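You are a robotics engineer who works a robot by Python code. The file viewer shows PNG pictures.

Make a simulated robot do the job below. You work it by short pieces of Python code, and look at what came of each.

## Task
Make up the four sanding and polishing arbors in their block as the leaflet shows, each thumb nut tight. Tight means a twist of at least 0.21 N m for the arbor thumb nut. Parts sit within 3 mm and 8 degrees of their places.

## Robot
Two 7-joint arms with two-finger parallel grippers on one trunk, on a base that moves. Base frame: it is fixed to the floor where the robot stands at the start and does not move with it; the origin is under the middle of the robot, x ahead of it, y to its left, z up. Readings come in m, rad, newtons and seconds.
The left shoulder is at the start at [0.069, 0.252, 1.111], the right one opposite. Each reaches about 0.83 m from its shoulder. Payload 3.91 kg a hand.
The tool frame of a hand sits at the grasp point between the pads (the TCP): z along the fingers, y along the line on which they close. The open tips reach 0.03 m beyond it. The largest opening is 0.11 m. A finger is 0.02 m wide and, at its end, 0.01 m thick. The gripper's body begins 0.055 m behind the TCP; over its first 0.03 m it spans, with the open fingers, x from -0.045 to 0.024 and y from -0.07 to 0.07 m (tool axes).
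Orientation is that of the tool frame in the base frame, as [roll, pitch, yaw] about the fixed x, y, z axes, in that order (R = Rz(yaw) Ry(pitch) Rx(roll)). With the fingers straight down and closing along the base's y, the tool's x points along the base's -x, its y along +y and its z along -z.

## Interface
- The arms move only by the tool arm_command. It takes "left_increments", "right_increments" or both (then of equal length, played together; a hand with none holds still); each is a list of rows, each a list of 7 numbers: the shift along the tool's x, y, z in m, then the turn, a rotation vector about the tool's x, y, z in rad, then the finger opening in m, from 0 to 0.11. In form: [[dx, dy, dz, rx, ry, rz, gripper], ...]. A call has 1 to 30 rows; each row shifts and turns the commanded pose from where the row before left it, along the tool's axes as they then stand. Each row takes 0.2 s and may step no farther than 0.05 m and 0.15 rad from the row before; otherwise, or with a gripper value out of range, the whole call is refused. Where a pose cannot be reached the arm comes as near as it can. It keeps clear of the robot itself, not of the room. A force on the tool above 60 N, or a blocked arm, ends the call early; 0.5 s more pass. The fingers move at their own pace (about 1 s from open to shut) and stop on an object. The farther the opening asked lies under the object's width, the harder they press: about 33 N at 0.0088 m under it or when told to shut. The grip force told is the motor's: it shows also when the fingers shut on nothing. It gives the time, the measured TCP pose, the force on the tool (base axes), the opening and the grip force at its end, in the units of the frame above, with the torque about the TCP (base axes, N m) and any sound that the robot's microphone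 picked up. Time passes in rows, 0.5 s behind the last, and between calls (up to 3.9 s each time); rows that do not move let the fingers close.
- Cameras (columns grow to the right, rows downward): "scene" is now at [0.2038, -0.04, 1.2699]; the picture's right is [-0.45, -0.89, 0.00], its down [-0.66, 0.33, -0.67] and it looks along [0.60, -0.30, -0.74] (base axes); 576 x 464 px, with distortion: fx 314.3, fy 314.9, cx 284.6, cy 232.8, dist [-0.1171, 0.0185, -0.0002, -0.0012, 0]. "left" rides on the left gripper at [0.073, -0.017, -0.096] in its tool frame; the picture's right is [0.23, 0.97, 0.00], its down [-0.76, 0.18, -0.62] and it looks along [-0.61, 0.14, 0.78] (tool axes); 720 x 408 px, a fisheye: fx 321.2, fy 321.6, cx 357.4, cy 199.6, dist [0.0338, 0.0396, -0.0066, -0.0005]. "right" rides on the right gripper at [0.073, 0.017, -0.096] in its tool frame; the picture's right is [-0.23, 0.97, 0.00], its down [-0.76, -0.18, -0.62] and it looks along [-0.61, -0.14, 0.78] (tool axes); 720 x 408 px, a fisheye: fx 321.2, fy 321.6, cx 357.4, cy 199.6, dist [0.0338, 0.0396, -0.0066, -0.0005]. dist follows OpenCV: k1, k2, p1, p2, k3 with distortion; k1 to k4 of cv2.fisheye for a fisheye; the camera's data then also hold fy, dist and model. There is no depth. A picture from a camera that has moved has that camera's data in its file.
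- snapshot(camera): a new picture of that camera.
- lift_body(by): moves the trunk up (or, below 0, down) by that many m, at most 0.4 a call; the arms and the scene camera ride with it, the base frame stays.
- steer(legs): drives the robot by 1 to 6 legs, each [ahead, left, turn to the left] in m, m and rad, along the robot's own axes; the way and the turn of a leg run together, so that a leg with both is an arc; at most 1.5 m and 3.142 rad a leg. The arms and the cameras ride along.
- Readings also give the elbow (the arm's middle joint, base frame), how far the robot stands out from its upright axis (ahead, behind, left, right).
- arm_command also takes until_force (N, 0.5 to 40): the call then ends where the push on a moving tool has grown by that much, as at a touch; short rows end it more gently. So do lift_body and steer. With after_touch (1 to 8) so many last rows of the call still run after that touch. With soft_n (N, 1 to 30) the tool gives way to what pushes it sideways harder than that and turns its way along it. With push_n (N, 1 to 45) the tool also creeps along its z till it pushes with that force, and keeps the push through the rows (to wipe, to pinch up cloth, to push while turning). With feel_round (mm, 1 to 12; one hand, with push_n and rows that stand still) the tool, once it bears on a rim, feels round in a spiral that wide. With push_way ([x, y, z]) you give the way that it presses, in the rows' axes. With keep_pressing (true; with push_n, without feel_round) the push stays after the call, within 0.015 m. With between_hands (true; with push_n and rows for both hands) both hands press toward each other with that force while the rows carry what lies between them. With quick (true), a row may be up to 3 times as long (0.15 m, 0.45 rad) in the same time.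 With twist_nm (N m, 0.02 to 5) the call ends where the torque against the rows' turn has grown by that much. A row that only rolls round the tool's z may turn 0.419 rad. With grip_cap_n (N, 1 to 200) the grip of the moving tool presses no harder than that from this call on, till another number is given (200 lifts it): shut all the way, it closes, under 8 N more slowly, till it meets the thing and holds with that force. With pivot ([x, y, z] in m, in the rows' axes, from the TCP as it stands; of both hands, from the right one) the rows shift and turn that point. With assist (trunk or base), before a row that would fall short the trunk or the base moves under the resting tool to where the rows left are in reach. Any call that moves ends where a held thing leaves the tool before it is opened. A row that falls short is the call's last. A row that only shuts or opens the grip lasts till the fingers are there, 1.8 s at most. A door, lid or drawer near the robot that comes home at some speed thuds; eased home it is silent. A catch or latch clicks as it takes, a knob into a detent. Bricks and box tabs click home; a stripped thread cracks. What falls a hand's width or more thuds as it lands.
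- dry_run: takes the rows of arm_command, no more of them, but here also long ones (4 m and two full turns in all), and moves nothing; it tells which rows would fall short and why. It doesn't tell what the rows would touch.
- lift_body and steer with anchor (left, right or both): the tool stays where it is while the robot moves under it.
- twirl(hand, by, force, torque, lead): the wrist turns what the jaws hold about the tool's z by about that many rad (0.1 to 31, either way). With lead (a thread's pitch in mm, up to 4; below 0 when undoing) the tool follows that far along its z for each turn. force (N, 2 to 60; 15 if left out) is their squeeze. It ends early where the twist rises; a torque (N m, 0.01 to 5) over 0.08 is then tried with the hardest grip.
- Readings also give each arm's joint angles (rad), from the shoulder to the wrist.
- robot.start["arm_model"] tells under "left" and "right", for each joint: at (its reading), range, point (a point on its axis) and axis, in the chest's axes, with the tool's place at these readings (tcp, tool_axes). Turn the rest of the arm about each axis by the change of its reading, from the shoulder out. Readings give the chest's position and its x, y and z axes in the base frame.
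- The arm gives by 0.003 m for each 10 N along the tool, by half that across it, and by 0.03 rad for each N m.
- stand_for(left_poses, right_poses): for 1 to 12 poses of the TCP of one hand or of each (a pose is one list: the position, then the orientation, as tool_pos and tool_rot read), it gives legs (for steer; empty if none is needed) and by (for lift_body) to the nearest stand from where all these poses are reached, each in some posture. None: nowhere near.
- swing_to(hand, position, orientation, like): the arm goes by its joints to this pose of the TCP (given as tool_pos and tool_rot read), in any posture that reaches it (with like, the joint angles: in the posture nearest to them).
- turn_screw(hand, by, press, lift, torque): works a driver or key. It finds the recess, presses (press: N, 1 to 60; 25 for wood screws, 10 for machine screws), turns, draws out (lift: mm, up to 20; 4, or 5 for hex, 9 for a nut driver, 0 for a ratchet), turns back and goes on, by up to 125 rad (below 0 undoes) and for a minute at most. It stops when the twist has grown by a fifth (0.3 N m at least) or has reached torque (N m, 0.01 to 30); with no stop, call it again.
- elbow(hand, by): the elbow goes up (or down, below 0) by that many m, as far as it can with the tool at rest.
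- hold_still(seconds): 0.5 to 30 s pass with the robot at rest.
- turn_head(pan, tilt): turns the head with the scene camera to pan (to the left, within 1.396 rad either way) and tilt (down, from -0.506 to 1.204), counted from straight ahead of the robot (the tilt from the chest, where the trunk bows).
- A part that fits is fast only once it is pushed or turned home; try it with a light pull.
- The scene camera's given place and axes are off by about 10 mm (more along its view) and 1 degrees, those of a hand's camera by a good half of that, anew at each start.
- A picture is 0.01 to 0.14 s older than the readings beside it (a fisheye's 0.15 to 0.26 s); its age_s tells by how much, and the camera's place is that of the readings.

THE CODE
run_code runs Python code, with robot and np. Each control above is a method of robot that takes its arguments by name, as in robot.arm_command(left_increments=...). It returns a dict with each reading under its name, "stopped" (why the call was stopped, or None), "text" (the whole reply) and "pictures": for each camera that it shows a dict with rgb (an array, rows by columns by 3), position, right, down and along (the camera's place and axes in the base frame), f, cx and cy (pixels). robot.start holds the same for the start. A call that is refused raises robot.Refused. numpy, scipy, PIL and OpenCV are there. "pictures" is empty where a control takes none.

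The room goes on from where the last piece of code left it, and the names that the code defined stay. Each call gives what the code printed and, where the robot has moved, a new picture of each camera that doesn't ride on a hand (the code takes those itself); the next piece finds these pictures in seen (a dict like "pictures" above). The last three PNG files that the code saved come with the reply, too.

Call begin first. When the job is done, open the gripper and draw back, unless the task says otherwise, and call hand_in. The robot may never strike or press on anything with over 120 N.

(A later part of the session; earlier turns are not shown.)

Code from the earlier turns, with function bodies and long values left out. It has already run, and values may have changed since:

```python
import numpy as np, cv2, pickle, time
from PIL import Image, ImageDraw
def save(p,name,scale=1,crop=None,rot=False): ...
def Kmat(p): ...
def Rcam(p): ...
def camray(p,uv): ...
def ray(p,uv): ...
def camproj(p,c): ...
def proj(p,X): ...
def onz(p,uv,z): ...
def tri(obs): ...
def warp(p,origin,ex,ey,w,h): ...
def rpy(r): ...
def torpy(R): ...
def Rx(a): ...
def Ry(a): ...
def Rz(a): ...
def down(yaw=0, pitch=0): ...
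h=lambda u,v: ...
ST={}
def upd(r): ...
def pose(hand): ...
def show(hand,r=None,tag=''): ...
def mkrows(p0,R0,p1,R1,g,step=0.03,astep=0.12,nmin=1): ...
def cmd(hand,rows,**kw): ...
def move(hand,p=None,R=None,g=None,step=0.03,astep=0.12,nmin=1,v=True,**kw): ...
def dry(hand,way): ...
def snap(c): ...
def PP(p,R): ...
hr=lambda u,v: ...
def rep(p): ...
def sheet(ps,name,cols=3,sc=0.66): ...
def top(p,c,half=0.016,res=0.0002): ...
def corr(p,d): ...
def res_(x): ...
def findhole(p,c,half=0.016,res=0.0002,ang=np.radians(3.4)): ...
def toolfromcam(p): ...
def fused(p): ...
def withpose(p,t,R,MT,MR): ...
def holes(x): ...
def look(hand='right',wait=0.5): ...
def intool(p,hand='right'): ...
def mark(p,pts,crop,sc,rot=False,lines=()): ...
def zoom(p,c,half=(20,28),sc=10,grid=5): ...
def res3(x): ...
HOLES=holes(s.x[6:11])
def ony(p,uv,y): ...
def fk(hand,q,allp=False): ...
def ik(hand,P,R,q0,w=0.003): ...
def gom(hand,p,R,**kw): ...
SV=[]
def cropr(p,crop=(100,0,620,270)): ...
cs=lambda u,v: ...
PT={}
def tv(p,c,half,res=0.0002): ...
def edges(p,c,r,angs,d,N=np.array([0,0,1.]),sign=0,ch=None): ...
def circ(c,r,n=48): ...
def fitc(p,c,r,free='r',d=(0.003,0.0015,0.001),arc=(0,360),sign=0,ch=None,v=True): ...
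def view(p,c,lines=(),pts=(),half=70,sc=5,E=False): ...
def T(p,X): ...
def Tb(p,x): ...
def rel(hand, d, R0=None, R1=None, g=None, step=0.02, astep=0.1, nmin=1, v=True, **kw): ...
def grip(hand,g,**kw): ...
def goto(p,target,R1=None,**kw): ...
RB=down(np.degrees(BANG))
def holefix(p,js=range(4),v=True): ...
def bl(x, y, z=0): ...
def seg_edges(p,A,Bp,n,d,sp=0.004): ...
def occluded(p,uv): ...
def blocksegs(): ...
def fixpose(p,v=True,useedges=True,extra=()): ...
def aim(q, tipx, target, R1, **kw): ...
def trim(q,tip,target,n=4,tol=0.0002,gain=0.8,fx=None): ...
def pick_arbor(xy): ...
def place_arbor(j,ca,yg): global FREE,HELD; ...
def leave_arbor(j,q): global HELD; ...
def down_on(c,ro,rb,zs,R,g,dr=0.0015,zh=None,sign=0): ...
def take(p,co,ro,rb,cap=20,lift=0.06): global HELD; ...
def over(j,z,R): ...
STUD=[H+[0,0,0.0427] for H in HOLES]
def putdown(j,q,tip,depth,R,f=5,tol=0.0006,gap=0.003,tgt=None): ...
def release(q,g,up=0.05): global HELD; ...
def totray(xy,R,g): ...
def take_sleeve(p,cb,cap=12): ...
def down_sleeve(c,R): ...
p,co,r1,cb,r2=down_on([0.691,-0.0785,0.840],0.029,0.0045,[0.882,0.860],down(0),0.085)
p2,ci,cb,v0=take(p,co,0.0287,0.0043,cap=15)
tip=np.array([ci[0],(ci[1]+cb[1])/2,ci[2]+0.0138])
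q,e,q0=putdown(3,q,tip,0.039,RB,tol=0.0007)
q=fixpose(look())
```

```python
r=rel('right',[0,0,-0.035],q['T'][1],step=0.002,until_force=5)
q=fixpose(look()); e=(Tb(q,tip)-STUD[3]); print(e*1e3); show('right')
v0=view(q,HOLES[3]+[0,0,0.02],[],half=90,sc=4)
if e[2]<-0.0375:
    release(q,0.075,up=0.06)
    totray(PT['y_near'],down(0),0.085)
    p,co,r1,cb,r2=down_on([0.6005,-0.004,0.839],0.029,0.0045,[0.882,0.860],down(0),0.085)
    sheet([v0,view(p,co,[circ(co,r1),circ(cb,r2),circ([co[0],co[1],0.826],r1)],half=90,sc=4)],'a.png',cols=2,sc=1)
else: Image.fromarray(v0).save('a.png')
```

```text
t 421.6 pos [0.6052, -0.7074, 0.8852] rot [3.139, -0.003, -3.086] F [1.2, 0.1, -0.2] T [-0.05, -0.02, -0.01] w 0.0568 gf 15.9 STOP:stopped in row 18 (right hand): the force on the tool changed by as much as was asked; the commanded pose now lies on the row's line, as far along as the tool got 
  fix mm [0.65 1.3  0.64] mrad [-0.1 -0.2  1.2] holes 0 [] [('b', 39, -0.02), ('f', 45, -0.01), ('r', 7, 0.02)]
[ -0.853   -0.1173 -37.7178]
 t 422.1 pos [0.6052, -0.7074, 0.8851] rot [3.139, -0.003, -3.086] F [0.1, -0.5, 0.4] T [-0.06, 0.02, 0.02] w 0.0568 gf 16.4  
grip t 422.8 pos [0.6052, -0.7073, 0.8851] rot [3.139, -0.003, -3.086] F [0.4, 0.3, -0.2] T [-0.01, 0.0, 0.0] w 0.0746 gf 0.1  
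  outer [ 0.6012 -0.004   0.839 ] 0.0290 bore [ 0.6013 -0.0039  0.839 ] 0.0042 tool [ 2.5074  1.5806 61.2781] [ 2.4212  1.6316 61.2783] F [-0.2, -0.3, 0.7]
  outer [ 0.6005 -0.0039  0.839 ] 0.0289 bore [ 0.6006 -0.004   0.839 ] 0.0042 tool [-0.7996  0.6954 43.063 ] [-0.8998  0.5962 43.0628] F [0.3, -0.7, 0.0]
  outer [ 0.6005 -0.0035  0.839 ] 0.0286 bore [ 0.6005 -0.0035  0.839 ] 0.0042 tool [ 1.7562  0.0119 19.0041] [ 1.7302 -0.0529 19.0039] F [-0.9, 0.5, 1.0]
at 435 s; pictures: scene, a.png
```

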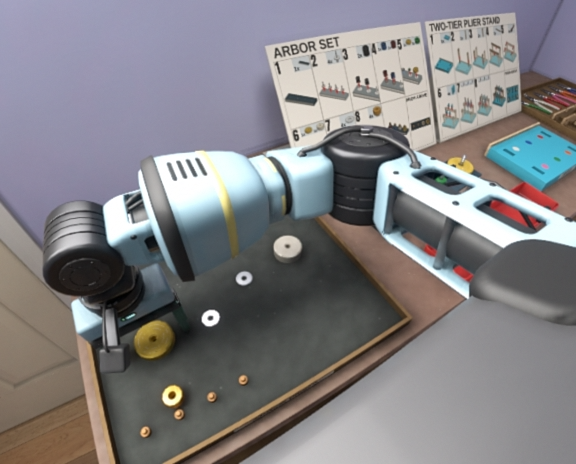

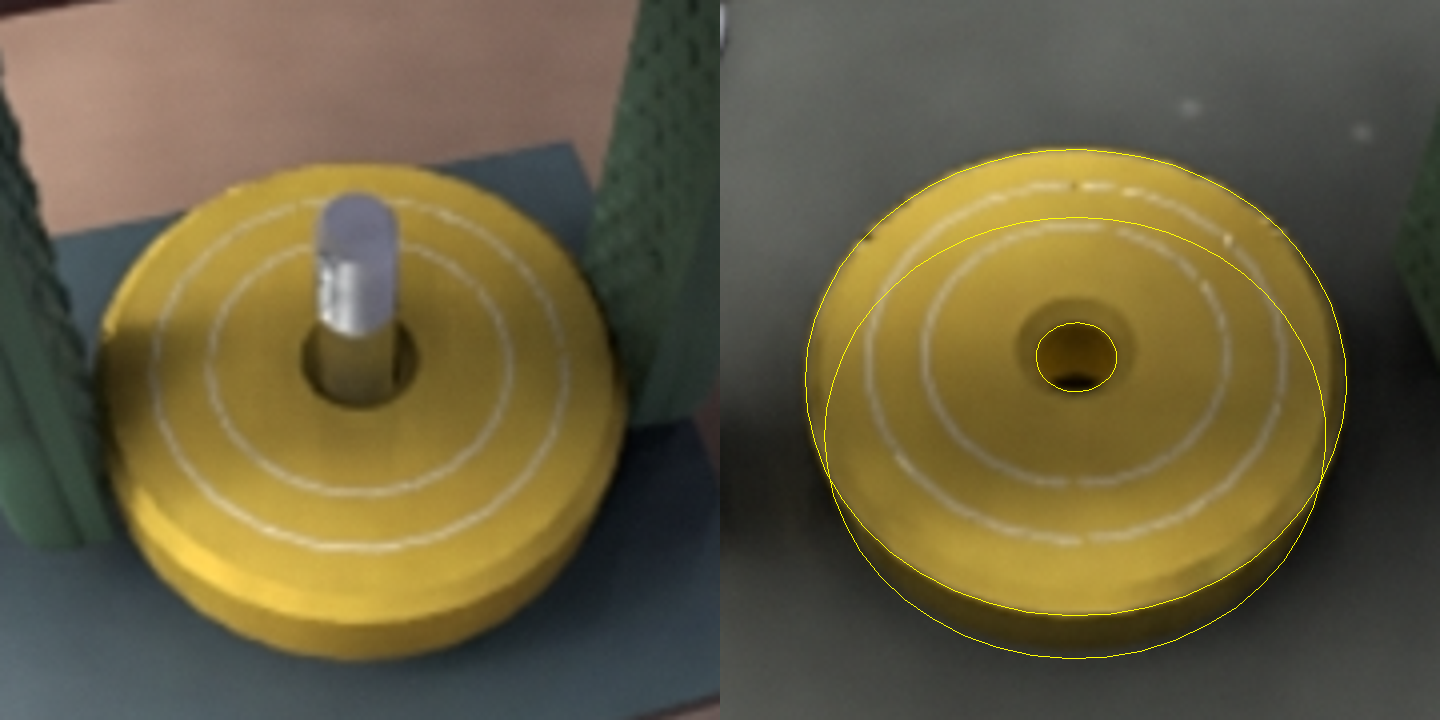

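```python
rel('right',[-0.001,0,0],p['T'][1],v=False); p=look(); co,r1=fitc(p,co,0.0287)
p2,ci,cb,v0=take(p,co,0.0287,0.0043,cap=15)
ci,_=fitc(intool(p2),ci,0.029,free='z',arc=[(-65,65),(115,245)],d=(0.001,0.0008))
HELD=(0.029,0.018,0.036)
q=over(3,0.96,RB)
tip=np.array([ci[0],ci[1],ci[2]+0.013])
def slide(q,tip,tgt,depth,f=5,tries=((-0.0007,0),(0.0014,0),(-0.0007,0.0007),(0,-0.0014))):
    for dx,dy in tries:
        e=Tb(q,tip)-tgt
        if e[2]<-0.0035: break
        print('  caught at',e*1e3,'try',dx,dy)
        rel('right',[dx,dy,0.0003],q['T'][1],v=False)
        r=rel('right',[0,0,-(depth+e[2]+0.003)],q['T'][1],step=0.0015,until_force=f)
        q=fixpose(look(),v=False); print('  now',(Tb(q,tip)-tgt)*1e3)
    return q,Tb(q,tip)-tgt
q,e,q0=putdown(3,q,tip,0.024,RB,tol=0.0007)
q,e=slide(q,tip,STUD[3],0.024,tries=((-0.0007,0),))
sheet([v0,view(q,HOLES[3]+[0,0,0.03],[],half=80,sc=4.4)],'a.png',cols=2,sc=1)
```

```text
circle [ 0.6007 -0.0031  0.839 ] r 0.0288 inl 81 / 90 rms 0.10 mm
grip t 436.8 pos [0.6014, -0.0024, 0.8586] rot [3.141, 0.002, 3.141] F [-0.1, -0.9, 1.0] T [0.01, -0.04, 0.01] w 0.0656 gf 0.0  
grip t 437.7 pos [0.6016, -0.0025, 0.8587] rot [3.14, 0.0, 3.141] F [-0.4, 0.2, 0.9] T [0.02, 0.02, -0.01] w 0.0574 gf 11.7  
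 t 440.1 pos [0.6, -0.0044, 0.9203] rot [3.14, 0.0, 3.141] F [0.3, 0.4, 0.2] T [-0.02, -0.02, -0.01] w 0.057 gf 16.2  
  circle [-0.      0.      0.0203] r 0.0043 inl 87 / 90 rms 0.07 mm
  circle [-0.0001  0.0001  0.0203] r 0.0287 inl 51 / 53 rms 0.08 mm
  circle [-0.0005 -0.      0.0209] r 0.0290 inl 66 / 66 rms 0.09 mm
  fix mm [-0.47  1.06  0.23] mrad [-0.1 -0.5 -2.5] holes 0 [] [('b', 49, -0.11), ('f', 31, -0.1), ('l', 8, 0.15), ('r', 8, 0.1)]
  fix mm [-0.44  0.86  0.76] mrad [-0.1 -0.2  1.1] holes 0 [] [('b', 46, -0.03), ('f', 58, -0.01), ('r', 7, -0.01)]
  err [-0.0533 -0.3073  3.7223] [0.0041 0.0013 0.0003]
 t 454.1 pos [0.6073, -0.7076, 0.9005] rot [3.138, -0.001, -3.085] F [-0.4, -1.0, 0.4] T [-0.03, -0.03, 0.0] w 0.057 gf 16.0 STOP:stopped in row 15 (right hand): the force on the tool changed by as much as was asked; the commanded pose now lies on the row's line, as far along as the tool got 
  fix mm [-0.32  0.8   0.06] mrad [-0.3 -0.1  1.4] holes 0 [] [('b', 38, 0.01), ('f', 53, -0.01), ('r', 7, 0.05)]
  end [  0.0816  -0.729  -23.6124]
 t 454.7 pos [0.6074, -0.7076, 0.9005] rot [3.138, -0.002, -3.085] F [-0.3, 0.5, 0.4] T [0.01, -0.04, 0.02] w 0.057 gf 16.1
at 455 s; pictures: scene, a.png
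```

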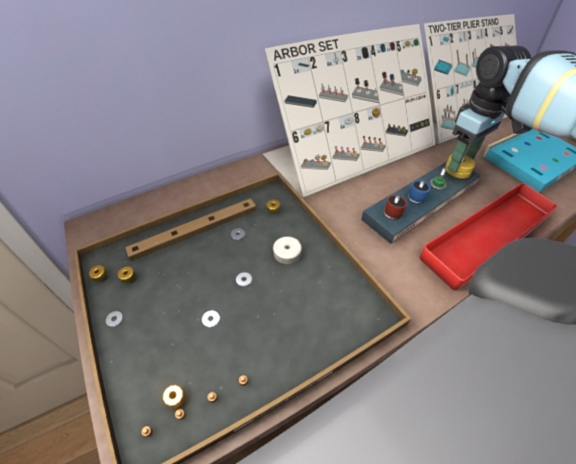

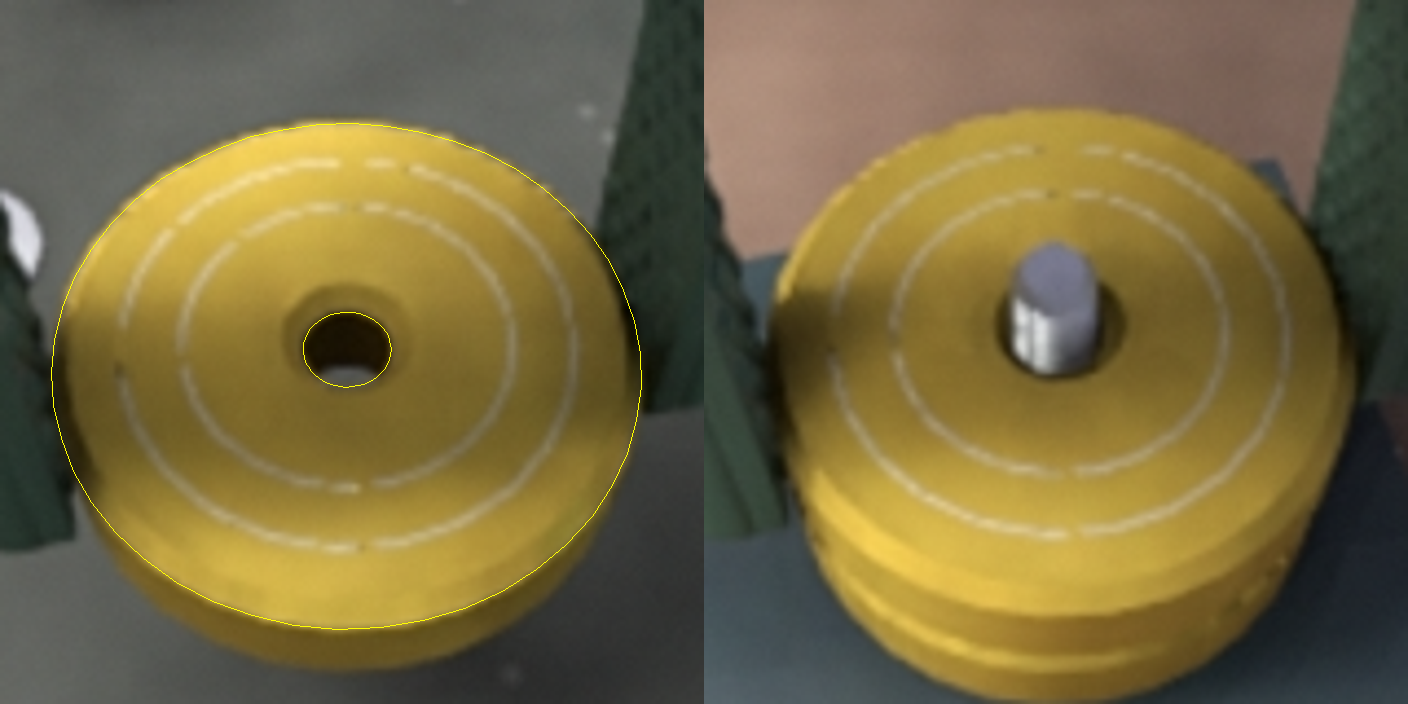

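```python
release(q,0.075,up=0.06)
totray(PT['white'],down(0),0.078)
p,co,r1,cb,r2=down_on([0.6377,-0.2608,0.8445],0.025,0.0045,[0.886,0.862],down(0),0.078)
Image.fromarray(view(p,co,[circ(co,r1),circ(cb,r2),circ([co[0],co[1],0.826],r1)],half=90,sc=5)).save('a.png')
```

```text
grip t 455.2 pos [0.6074, -0.7075, 0.9004] rot [3.138, -0.002, -3.084] F [0.0, -0.2, 0.7] T [-0.01, 0.0, 0.01] w 0.0751 gf 0.0  
  outer [ 0.6369 -0.2608  0.8445] 0.0248 bore [ 0.6367 -0.2608  0.8445] 0.0044 tool [ 2.4027 -2.506  60.9864] [ 2.5725 -2.4857 60.986 ] F [0.6, -0.3, -0.4]
  outer [ 0.6378 -0.2623  0.8445] 0.0248 bore [ 0.6374 -0.262   0.8445] 0.0047 tool [-0.9804 -0.9579 41.5378] [-0.564  -0.6938 41.5369] F [-0.1, 0.3, 0.2]
  outer [ 0.6366 -0.2618  0.8445] 0.0246 bore [ 0.6361 -0.2618  0.8445] 0.0047 tool [ 0.3815  0.7143 17.3479] [ 0.8971  0.7325 17.346 ] F [0.4, 0.7, 0.7]
at 466 s; pictures: scene, a.png
```

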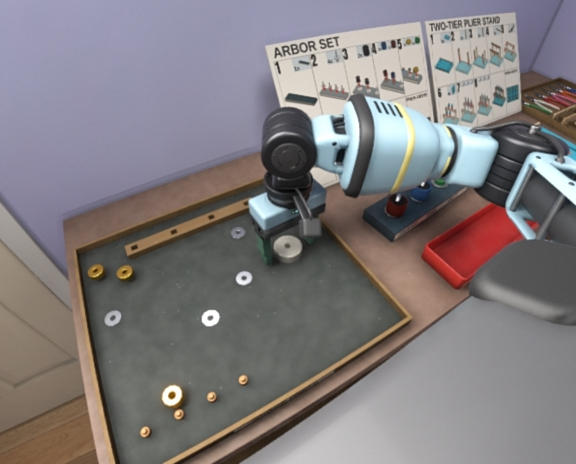

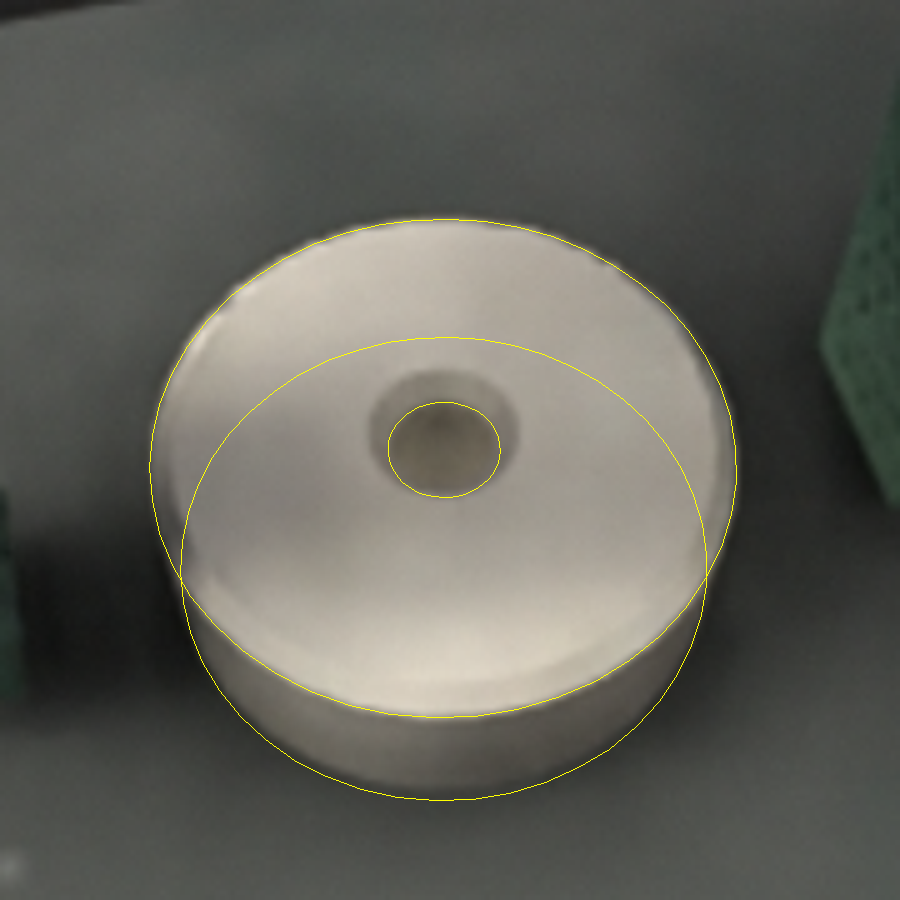

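```python
p2,ci,cb,v0=take(p,co,0.0247,0.0044,cap=15)
ci,_=fitc(intool(p2),ci,0.025,free='z',arc=[(-65,65),(115,245)],d=(0.001,0.0008))
HELD=(0.025,0.015,0.038)
q=over(2,0.965,RB)
tip=np.array([ci[0],ci[1],ci[2]+0.018])
q,e,q0=putdown(2,q,tip,0.029,RB,tol=0.0007)
q,e=slide(q,tip,STUD[2],0.029,tries=((-0.0007,0),))
sheet([v0,view(q,HOLES[2]+[0,0,0.03],[],half=110,sc=3.2)],'a.png',cols=2,sc=1)
```

```text
grip t 466.9 pos [0.6378, -0.263, 0.862] rot [3.139, 0.004, -3.141] F [-0.1, -0.5, 0.4] T [0.03, -0.02, 0.02] w 0.0571 gf 0.1  
grip t 467.8 pos [0.6378, -0.263, 0.862] rot [3.139, 0.004, -3.141] F [-0.1, 0.1, -0.4] T [0.02, -0.02, 0.01] w 0.0487 gf 12.3  
 t 470.1 pos [0.6352, -0.2629, 0.9223] rot [3.139, 0.004, -3.141] F [-1.4, -0.6, -0.1] T [0.02, 0.01, -0.02] w 0.0487 gf 12.5  
  circle [0.0005 0.0003 0.0173] r 0.0044 inl 79 / 90 rms 0.14 mm
  circle [0.0003 0.0002 0.0173] r 0.0247 inl 51 / 53 rms 0.08 mm
  circle [-0.0009 -0.      0.0193] r 0.0250 inl 66 / 66 rms 0.09 mm
  fix mm [ 0.01 -0.64 -0.2 ] mrad [-0.2  0.   4. ] holes 0 [] [('b', 35, -0.04), ('f', 60, -0.03), ('l', 17, 0.06), ('r', 9, 0.09)]
  fix mm [0.42 0.99 0.99] mrad [ 0.2 -0.1  4.6] holes 0 [] [('b', 32, -0.03), ('f', 76, -0.02), ('l', 15, -0.02), ('r', 12, -0.02)]
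  err [ 0.8815 -0.1475  2.9417] [-0.0036  0.0021 -0.0007]
  err mm [-0.0773 -0.1253 -0.1558] rot [-0.0025  0.0018  0.0555]
 t 484.2 pos [0.6014, -0.6331, 0.8995] rot [-3.141, 0.002, -3.089] F [1.2, 1.7, 1.5] T [0.09, -0.05, -0.01] w 0.0486 gf 15.8 STOP:stopped in row 18 (right hand): the force on the tool changed by as much as was asked; the commanded pose now lies on the row's line, as far along as the tool got 
  fix mm [ 0.27  1.95 -0.4 ] mrad [-0.1  0.2  4.9] holes 0 [] [('b', 30, 0.01), ('f', 74, 0.03), ('l', 11, 0.02), ('r', 8, 0.0)]
  end [ -0.0881  -0.6097 -28.7181]
 t 484.7 pos [0.6014, -0.6332, 0.8996] rot [-3.141, 0.002, -3.089] F [2.6, 0.9, -0.2] T [0.06, -0.1, 0.01] w 0.0486 gf 16.1
at 485 s; pictures: scene, a.png
```

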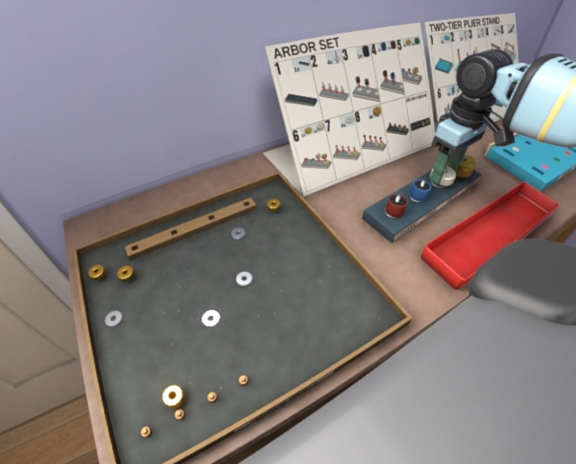

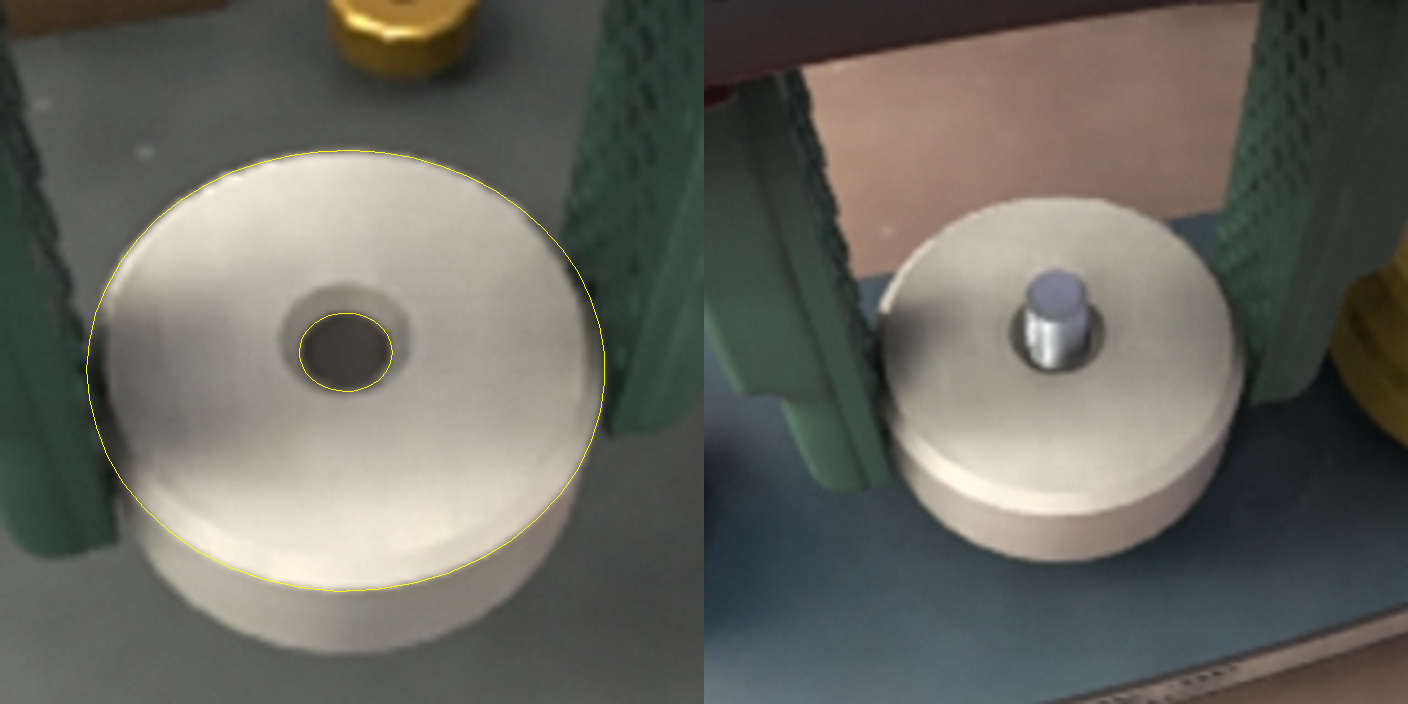

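```python
release(q,0.06,up=0.06)
totray(PT['w_mid'],down(0),0.045)
p,co,r1,cb,r2=down_on([0.6308,-0.169,0.8283],0.0137,0.0043,[0.875,0.862],down(0),0.045)
r=rel('right',[0,0,-0.009],p['T'][1],step=0.001,until_force=3)
p=look(); show('right'); co,r1=fitc(p,co,r1); cb,r2=fitc(p,co,r2,d=(0.001,0.001)); print(T(p,co),T(p,cb),p['T'])
Image.fromarray(view(p,co,[circ(co,r1),circ(cb,r2)],half=70,sc=7)).save('a.png')
```

```text
grip t 485.4 pos [0.6001, -0.6321, 0.8983] rot [-3.141, 0.002, -3.089] F [-1.2, 0.8, -0.2] T [0.0, 0.02, -0.01] w 0.0603 gf 0.1  
  outer [ 0.6302 -0.168   0.8283] 0.0136 bore [ 0.6301 -0.168   0.8283] 0.0046 tool [ 2.2703 -0.0241 60.9463] [ 2.3998  0.0025 60.9463] F [0.9, 0.7, -0.4]
  outer [ 0.63   -0.1703  0.8283] 0.0135 bore [ 0.6299 -0.1704  0.8283] 0.0046 tool [ 0.4835 -0.236  45.5318] [ 0.5797 -0.2832 45.5324] F [-0.2, 0.5, -0.4]
  outer [ 0.6297 -0.1694  0.8283] 0.0136 bore [ 0.6298 -0.1694  0.8283] 0.0047 tool [ 0.0703 -0.3668 36.0218] [ 0.0204 -0.3907 36.0217] F [1.2, 0.5, -0.1]
 t 497.4 pos [0.6294, -0.1696, 0.8557] rot [-3.138, -0.005, -3.142] F [-0.5, -1.0, 0.3] T [0.02, -0.04, 0.02] w 0.0455 gf 0.0  
 t 497.9 pos [0.6294, -0.1696, 0.8557] rot [-3.14, -0.005, -3.142] F [0.6, -1.4, 1.3] T [-0.01, 0.02, -0.02] w 0.0457 gf 0.0  
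  circle [ 0.6306 -0.1695  0.8283] r 0.0136 inl 84 / 90 rms 0.11 mm
  circle [ 0.6307 -0.1695  0.8283] r 0.0047 inl 90 / 90 rms 0.08 mm
[-0.0008 -0.      0.028 ] [-0.0009  0.      0.028 ] (array([ 0.6299, -0.1694,  0.8563]), array([[-1.    ,  0.0014, -0.0036],
       [ 0.0014,  1.    , -0.0021],
       [ 0.0036, -0.0021, -1.    ]]))
at 498 s; pictures: scene, a.png
```

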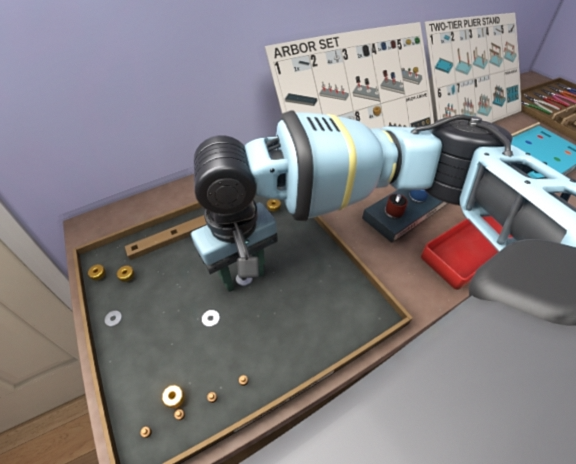

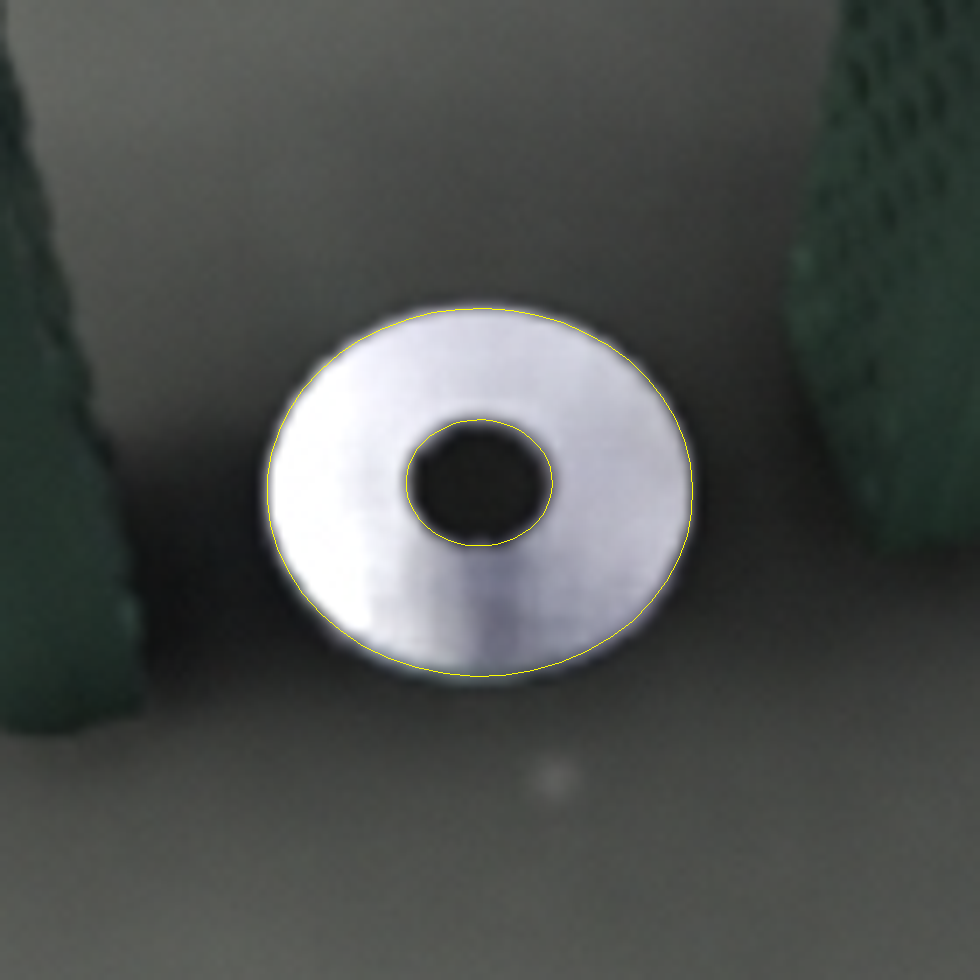

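```python
grip('right',0.034)
r=rel('right',[0,0,-0.003],p['T'][1],step=0.0005,until_force=3)
p=look(); show('right'); co,r1=fitc(p,co,r1); print(T(p,co),p['T'][0]); cw=T(p,co)
grip('right',0.0,grip_cap_n=10)
pg=look()
rel('right',[0,0,0.008],p['T'][1],step=0.002); rel('right',[0,0,0.02],p['T'][1],step=0.01)
p2=look(); q=intool(p2)
cb,r2=fitc(q,[cw[0],0,0.028],0.0047,d=(0.0015,0.001)); ci,r1=fitc(q,cb,0.0136,free=None,arc=[(-55,55),(130,230)],d=(0.0012,0.0008))
sheet([view(intool(pg),ci,[],half=70,sc=5),view(q,ci,[circ(ci,r1),circ(cb,r2)],half=70,sc=5)],'a.png',cols=2,sc=1)
```

```text
grip t 498.9 pos [0.6293, -0.1697, 0.8557] rot [-3.14, -0.005, -3.142] F [-0.2, -0.7, -0.3] T [-0.01, 0.01, -0.01] w 0.0344 gf 0.1  
 t 500.1 pos [0.6293, -0.1697, 0.8557] rot [-3.14, -0.005, -3.142] F [-0.3, -0.5, 0.9] T [0.0, 0.05, -0.01] w 0.0344 gf 0.1 STOP:stopped in row 3 (right hand): the force on the tool changed by as much as was asked; the commanded pose now lies on the row's line, as far along as the tool got 
 t 500.6 pos [0.6293, -0.1696, 0.8557] rot [-3.14, -0.005, -3.142] F [0.0, -0.1, 0.3] T [-0.01, 0.02, 0.02] w 0.0344 gf 0.0  
  circle [ 0.6307 -0.1695  0.8283] r 0.0136 inl 86 / 90 rms 0.11 mm
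[-0.0009 -0.0001  0.028 ] [ 0.6298 -0.1694  0.8563]
grip t 501.4 pos [0.6293, -0.1695, 0.8558] rot [-3.14, -0.005, -3.142] F [0.3, -0.4, -0.5] T [-0.05, -0.03, 0.01] w 0.0275 gf 9.3  
 t 503.0 pos [0.6298, -0.1687, 0.8627] rot [-3.14, -0.005, -3.142] F [0.1, -0.2, -0.4] T [-0.01, 0.05, 0.0] w 0.0275 gf 9.5  
 t 503.8 pos [0.6292, -0.1694, 0.885] rot [-3.14, -0.005, -3.142] F [0.4, 0.0, 0.2] T [0.02, -0.01, 0.01] w 0.0275 gf 9.5  
  circle [-0.001  0.     0.028] r 0.0048 inl 90 / 90 rms 0.07 mm
  circle [-0.0009 -0.0001  0.028 ] r 0.0136 inl 47 / 53 rms 0.15 mm
at 504 s; pictures: scene, a.png
```

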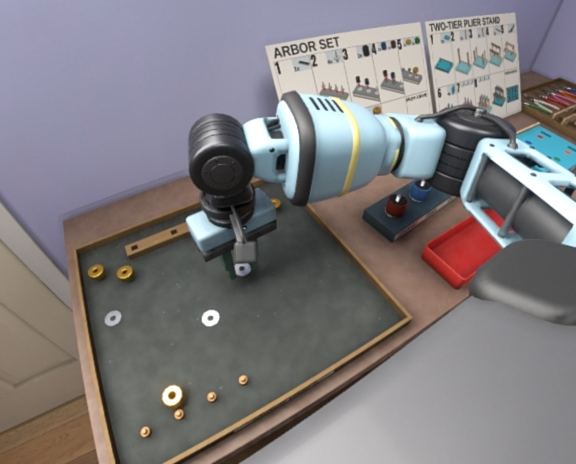

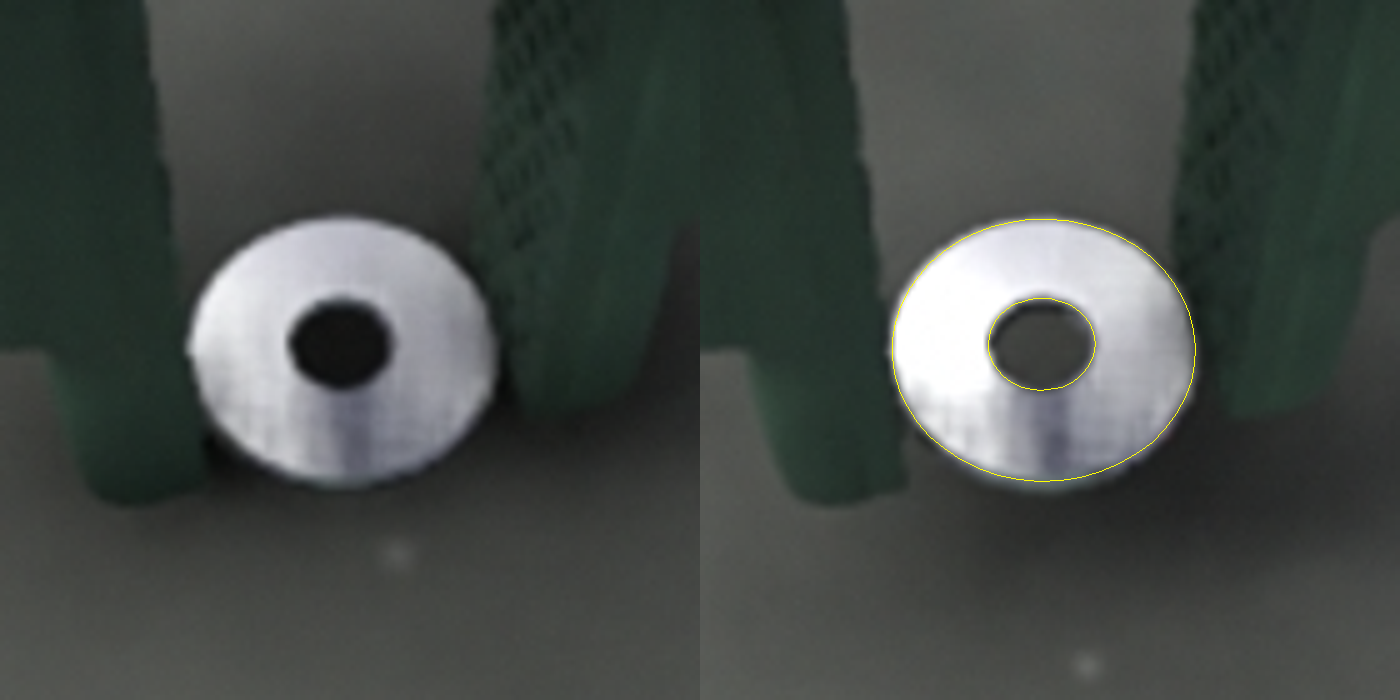

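```python
HELD=(0.014,0.027,0.031)
def put_washer(j,ci):
    q=over(j,0.955,RB)
    tip=np.array([ci[0],ci[1],0.030])
    p2=q; cb2,_=fitc(intool(q),ci,0.0047,d=(0.001,0.001)); assert np.linalg.norm(cb2-ci)<0.001
    q,e,q0=putdown(j,q,tip,0.009,RB,tol=0.0007,f=3)
    return q,e,[view(q0,STUD[j],[],half=70,sc=5),view(q,STUD[j]-[0,0,0.005],[],half=70,sc=5)]
q,e,vs=put_washer(0,(ci+cb)/2)
sheet(vs,'a.png',cols=2,sc=1)
```

```text
fix mm [ 0.96  0.78 -0.61] mrad [-0.4  0.8 -1.4] holes 0 [] [('b', 44, 0.15), ('f', 74, 0.08), ('l', 16, -0.03), ('r', 7, -0.19)]
  circle [-0.0012  0.0004  0.028 ] r 0.0045 inl 50 / 90 rms 0.15 mm
  fix mm [ 0.56  0.22 -0.57] mrad [-0.3  0.8 -1.2] holes 0 [] [('b', 34, 0.13), ('f', 75, 0.05), ('l', 15, -0.05), ('r', 7, -0.56)]
  err [ 0.2805 -0.5327  2.0416] [ 0.     -0.0026 -0.0009]
 t 514.0 pos [0.5925, -0.4805, 0.9124] rot [3.141, 0.003, -3.084] F [-0.1, 0.1, 0.5] T [0.01, 0.0, -0.01] w 0.0274 gf 8.8 STOP:stopped in row 8 (right hand): the force on the tool changed by as much as was asked; the commanded pose now lies on the row's line, as far along as the tool got 
  fix mm [ 0.53  1.5  -1.37] mrad [ 0.1  1.  -1.6] holes 0 [] [('b', 36, 0.13), ('f', 73, 0.02), ('l', 13, -0.05), ('r', 5, -0.37)]
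  end [ 0.1201  0.0178 -9.0928]
 t 514.6 pos [0.5925, -0.4805, 0.9124] rot [3.141, 0.003, -3.084] F [0.4, -0.8, 0.3] T [0.01, 0.01, 0.04] w 0.0274 gf 8.9
at 515 s; pictures: scene, a.png
```

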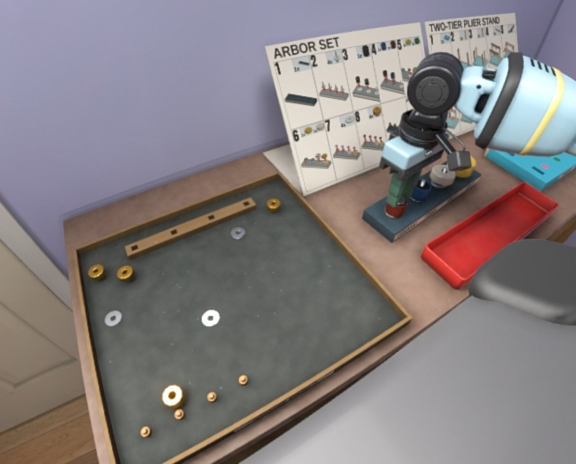

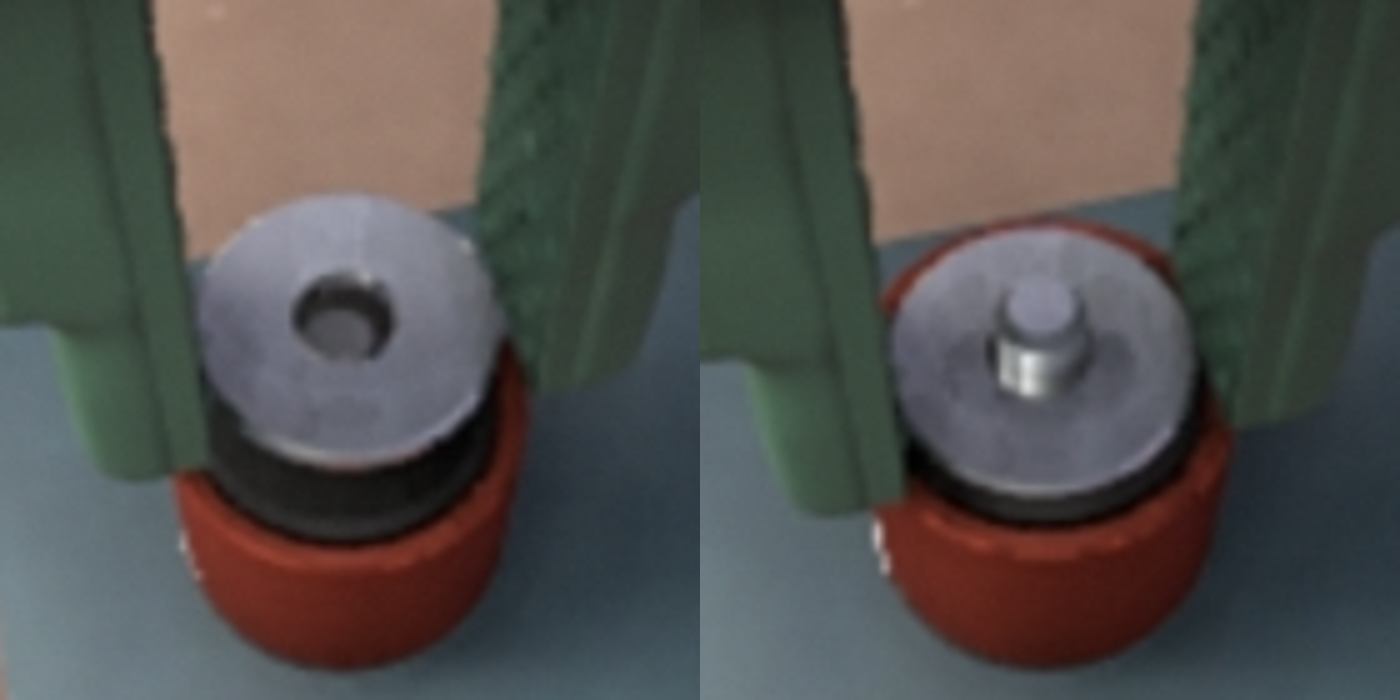

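```python
print('left wall',onz(SV[4],cs(258,450),0.8263),onz(SV[3],cs(222,1100),0.8263),onz(SV[3],cs(213,1280),0.8263),'right wall',onz(SV[2],cs(1045,400),0.8263))
release(q,0.04,up=0.04)
def take_washer(c,R=None,g=0.042):
    global HELD
    R=down(0) if R is None else R
    totray(c,R,g)
    p,co,r1,cb,r2=down_on([c[0],c[1],0.8283],0.0136,0.0046,[0.875,0.861],R,g)
    e=co-p['T'][0]
    rel('right',[0,0,0],g=0.036,v=False)
    for k in range(2):
        r=rel('right',[e[0]*(k==0)*.7,e[1]*(k==0)*.7,-max(0.003,p['T'][0][2]-0.8535) if k==0 else -0.003],p['T'][1],step=0.0008,until_force=3)
        if r['stopped']: break
    p=look(); co,r1=fitc(p,co,r1); cw=T(p,co); print('  tool',cw*1e3); assert r['stopped'] and p['T'][0][2]<0.8578 and abs(cw[0])<0.003
    grip('right',0.0,grip_cap_n=10)
    rel('right',[0,0,0.008],p['T'][1],step=0.002,v=False); rel('right',[0,0,0.02],p['T'][1],step=0.01)
    p2=look(); q=intool(p2); HELD=(0.014,0.027,0.031)
    cb,r2=fitc(q,[cw[0],0,0.028],0.0047,d=(0.0015,0.001)); ci,r1=fitc(q,cb,0.0136,free=None,arc=[(-55,55),(130,230)],d=(0.0012,0.0008))
    assert 0.026<ST['right_grip_width']<0.029 and np.linalg.norm(ci-cb)<0.0006
    return (ci+cb)/2,view(q,ci,[circ(ci,r1),circ(cb,r2)],half=70,sc=5)
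def put_washer(j,ci):
    q=over(j,0.955,RB)
    tip=np.array([ci[0],ci[1],0.030])
    q,e,q0=putdown(j,q,tip,0.009,RB,tol=0.0007,f=3)
    return q,e,[view(q0,STUD[j],[],half=70,sc=5),view(q,STUD[j]-[0,0,0.005],[],half=70,sc=5)]
ci,v0=take_washer(PT['w_near'])
q,e,vs=put_washer(1,ci)
sheet([v0]+vs,'a.png',cols=3,sc=0.7)
```

```text
left wall [0.6812 0.0802 0.8263] [0.7831 0.0741 0.8263] [0.7258 0.0776 0.8263] right wall [ 0.7368 -0.3471  0.8263]
grip t 515.1 pos [0.5925, -0.4805, 0.9124] rot [3.141, 0.003, -3.084] F [-0.7, 0.4, 0.2] T [-0.03, -0.01, 0.02] w 0.0404 gf 0.2  
  outer [ 0.5929 -0.0902  0.8283] 0.0138 bore [ 0.5929 -0.0902  0.8283] 0.0044 tool [ 1.9438 -1.0184 60.517 ] [ 1.9915 -0.987  60.5168] F [-0.3, 0.2, 0.0]
  outer [ 0.5936 -0.0906  0.8283] 0.0137 bore [ 0.5936 -0.0906  0.8283] 0.0046 tool [-0.2425  0.6755 45.3106] [-0.2305  0.642  45.3106] F [-0.2, -0.6, 0.3]
  outer [ 0.5929 -0.0895  0.8283] 0.0136 bore [ 0.5929 -0.0895  0.8283] 0.0045 tool [ 0.1177  0.7242 32.322 ] [ 0.1103  0.7645 32.322 ] F [0.1, -0.7, -0.3]
 t 527.2 pos [0.5932, -0.0891, 0.8566] rot [3.14, -0.005, 3.136] F [-0.3, -0.1, 0.8] T [-0.01, 0.02, 0.01] w 0.0363 gf 0.1 STOP:stopped in row 8 (right hand): the force on the tool changed by as much as was asked; the commanded pose now lies on the row's line, as far along as the tool got 
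  circle [ 0.5927 -0.0905  0.8283] r 0.0136 inl 90 / 90 rms 0.08 mm
  tool [-0.2218 -1.2628 28.355 ]
grip t 528.6 pos [0.5933, -0.0893, 0.8566] rot [3.14, -0.007, 3.136] F [-0.2, -0.4, 0.9] T [0.04, 0.0, 0.01] w 0.0274 gf 8.9  
 t 530.6 pos [0.5921, -0.0911, 0.8839] rot [3.139, -0.005, 3.135] F [1.1, -0.9, 0.0] T [0.0, 0.01, -0.02] w 0.0274 gf 8.8  
  circle [-0.0001  0.      0.028 ] r 0.0047 inl 90 / 90 rms 0.08 mm
  circle [-0.0001  0.0001  0.028 ] r 0.0136 inl 53 / 53 rms 0.08 mm
  fix mm [-0.21 -0.06  0.63] mrad [1.  0.3 1.3] holes 0 [] [('b', 39, -0.06), ('f', 74, -0.0), ('l', 18, 0.0), ('r', 7, -0.1)]
  fix mm [-0.53  0.3  -0.3 ] mrad [0.5 0.5 2.9] holes 0 [] [('b', 32, 0.06), ('f', 73, 0.23), ('l', 18, -0.04), ('r', 8, -0.05)]
  err [-0.4123  0.1913  3.7251] [0.0075 0.0024 0.0053]
 t 541.7 pos [0.5983, -0.5543, 0.9127] rot [3.135, -0.002, -3.081] F [0.8, -1.2, 0.7] T [0.01, 0.02, -0.02] w 0.0274 gf 8.8 STOP:stopped in row 8 (right hand): the force on the tool changed by as much as was asked; the commanded pose now lies on the row's line, as far along as the tool got 
  fix mm [ 0.46 -0.21  0.12] mrad [0.4 0.7 2.8] holes 0 [] [('b', 33, 0.05), ('f', 76, 0.14), ('l', 18, -0.09), ('r', 8, -0.06)]
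  end [-0.1757  0.5966 -7.919 ]
 t 542.2 pos [0.5984, -0.5543, 0.9127] rot [3.135, -0.002, -3.081] F [-0.7, -1.0, 0.3] T [0.01, -0.01, 0.0] w 0.0274 gf 8.5
at 542 s; pictures: scene, a.png
```

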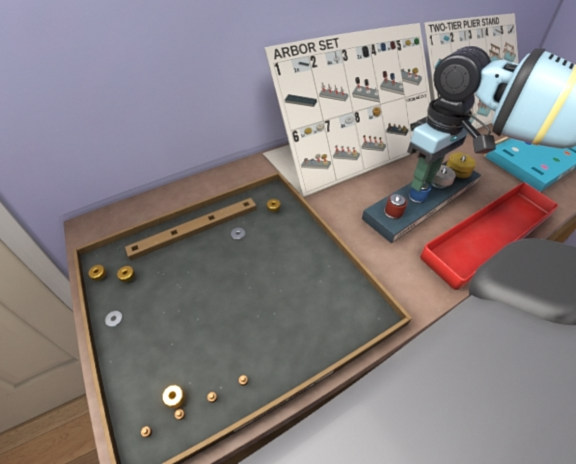

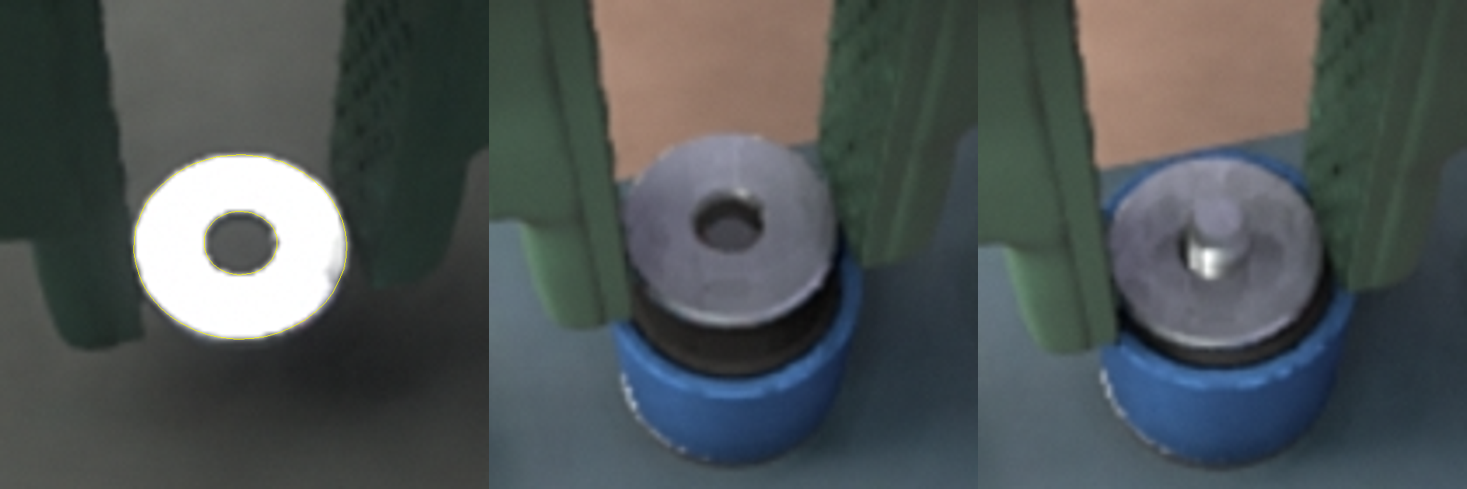

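```python
release(q,0.04,up=0.04)
ci,v0=take_washer(PT['w_far'])
q,e,vs=put_washer(2,ci)
sheet([v0]+vs,'a.png',cols=3,sc=0.7)
```

```text
grip t 542.9 pos [0.5984, -0.5543, 0.9127] rot [3.135, -0.002, -3.081] F [-0.5, 0.6, 0.8] T [-0.06, 0.0, 0.0] w 0.0403 gf 0.0  
  outer [ 0.729  -0.208   0.8283] 0.0137 bore [ 0.7289 -0.2079  0.8283] 0.0044 tool [ 1.9327 -0.3202 62.4739] [ 1.9959 -0.2669 62.4733] F [0.2, -0.3, -0.3]
  outer [ 0.7278 -0.207   0.8283] 0.0136 bore [ 0.7279 -0.207   0.8283] 0.0044 tool [ 0.5379 -0.0246 44.9433] [ 0.4924  0.0477 44.9434] F [-0.1, -0.2, 0.1]
  outer [ 0.7285 -0.208   0.8283] 0.0137 bore [ 0.7283 -0.2079  0.8283] 0.0044 tool [-1.5247 -0.0707 34.4576] [-1.4109  0.0152 34.4578] F [0.0, 0.0, -0.1]
 t 555.3 pos [0.7282, -0.2069, 0.8558] rot [3.14, 0.001, -3.135] F [0.1, -0.4, 0.0] T [0.02, -0.01, 0.01] w 0.0362 gf 0.4 STOP:stopped in row 11 (right hand): the force on the tool changed by as much as was asked; the commanded pose now lies on the row's line, as far along as the tool got 
  circle [ 0.7287 -0.2074  0.8283] r 0.0138 inl 76 / 90 rms 0.12 mm
  tool [-0.2164 -0.7759 28.0671]
grip t 556.8 pos [0.7282, -0.207, 0.8559] rot [3.14, -0.001, -3.135] F [-0.8, 0.0, -0.4] T [-0.01, -0.03, 0.0] w 0.0273 gf 9.5  
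 t 559.0 pos [0.728, -0.2072, 0.8833] rot [3.142, -0.001, -3.137] F [0.1, -0.6, -0.5] T [0.02, -0.02, -0.01] w 0.0273 gf 9.0  
  circle [-0.0004  0.0003  0.028 ] r 0.0046 inl 66 / 90 rms 0.08 mm
  circle [-0.0004  0.0001  0.028 ] r 0.0136 inl 26 / 53 rms 0.09 mm
  fix mm [ 1.16  0.31 -0.47] mrad [-0.3  0.   4.6] holes 0 [] [('b', 41, 0.0), ('f', 60, 0.03), ('l', 14, 0.02), ('r', 8, 0.07)]
  fix mm [0.16 0.54 0.74] mrad [0.3 0.1 3.5] holes 0 [] [('b', 37, -0.01), ('f', 76, -0.01), ('l', 12, 0.03), ('r', 11, 0.04)]
  err [ 0.8022 -0.4315  3.0741] [ 0.0012  0.0009 -0.0025]
  err mm [-0.1469  0.0687  0.2738] rot [0.0004 0.0011 0.0535]
 t 571.0 pos [0.6009, -0.6311, 0.9124] rot [-3.141, 0.0, -3.091] F [0.1, -0.8, -0.1] T [-0.02, 0.01, 0.0] w 0.0273 gf 9.2 STOP:stopped in row 8 (right hand): the force on the tool changed by as much as was asked; the commanded pose now lies on the row's line, as far along as the tool got 
  fix mm [ 0.84  0.3  -0.08] mrad [0.  0.2 3.7] holes 0 [] [('b', 40, 0.03), ('f', 75, 0.03), ('l', 13, -0.05), ('r', 11, 0.02)]
  end [ 0.0796  0.2883 -8.0782]
 t 571.5 pos [0.6009, -0.6311, 0.9124] rot [-3.141, 0.0, -3.091] F [-1.5, 0.8, -0.3] T [-0.02, 0.0, 0.01] w 0.0273 gf 9.6
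at 572 s; pictures: scene, a.png
```

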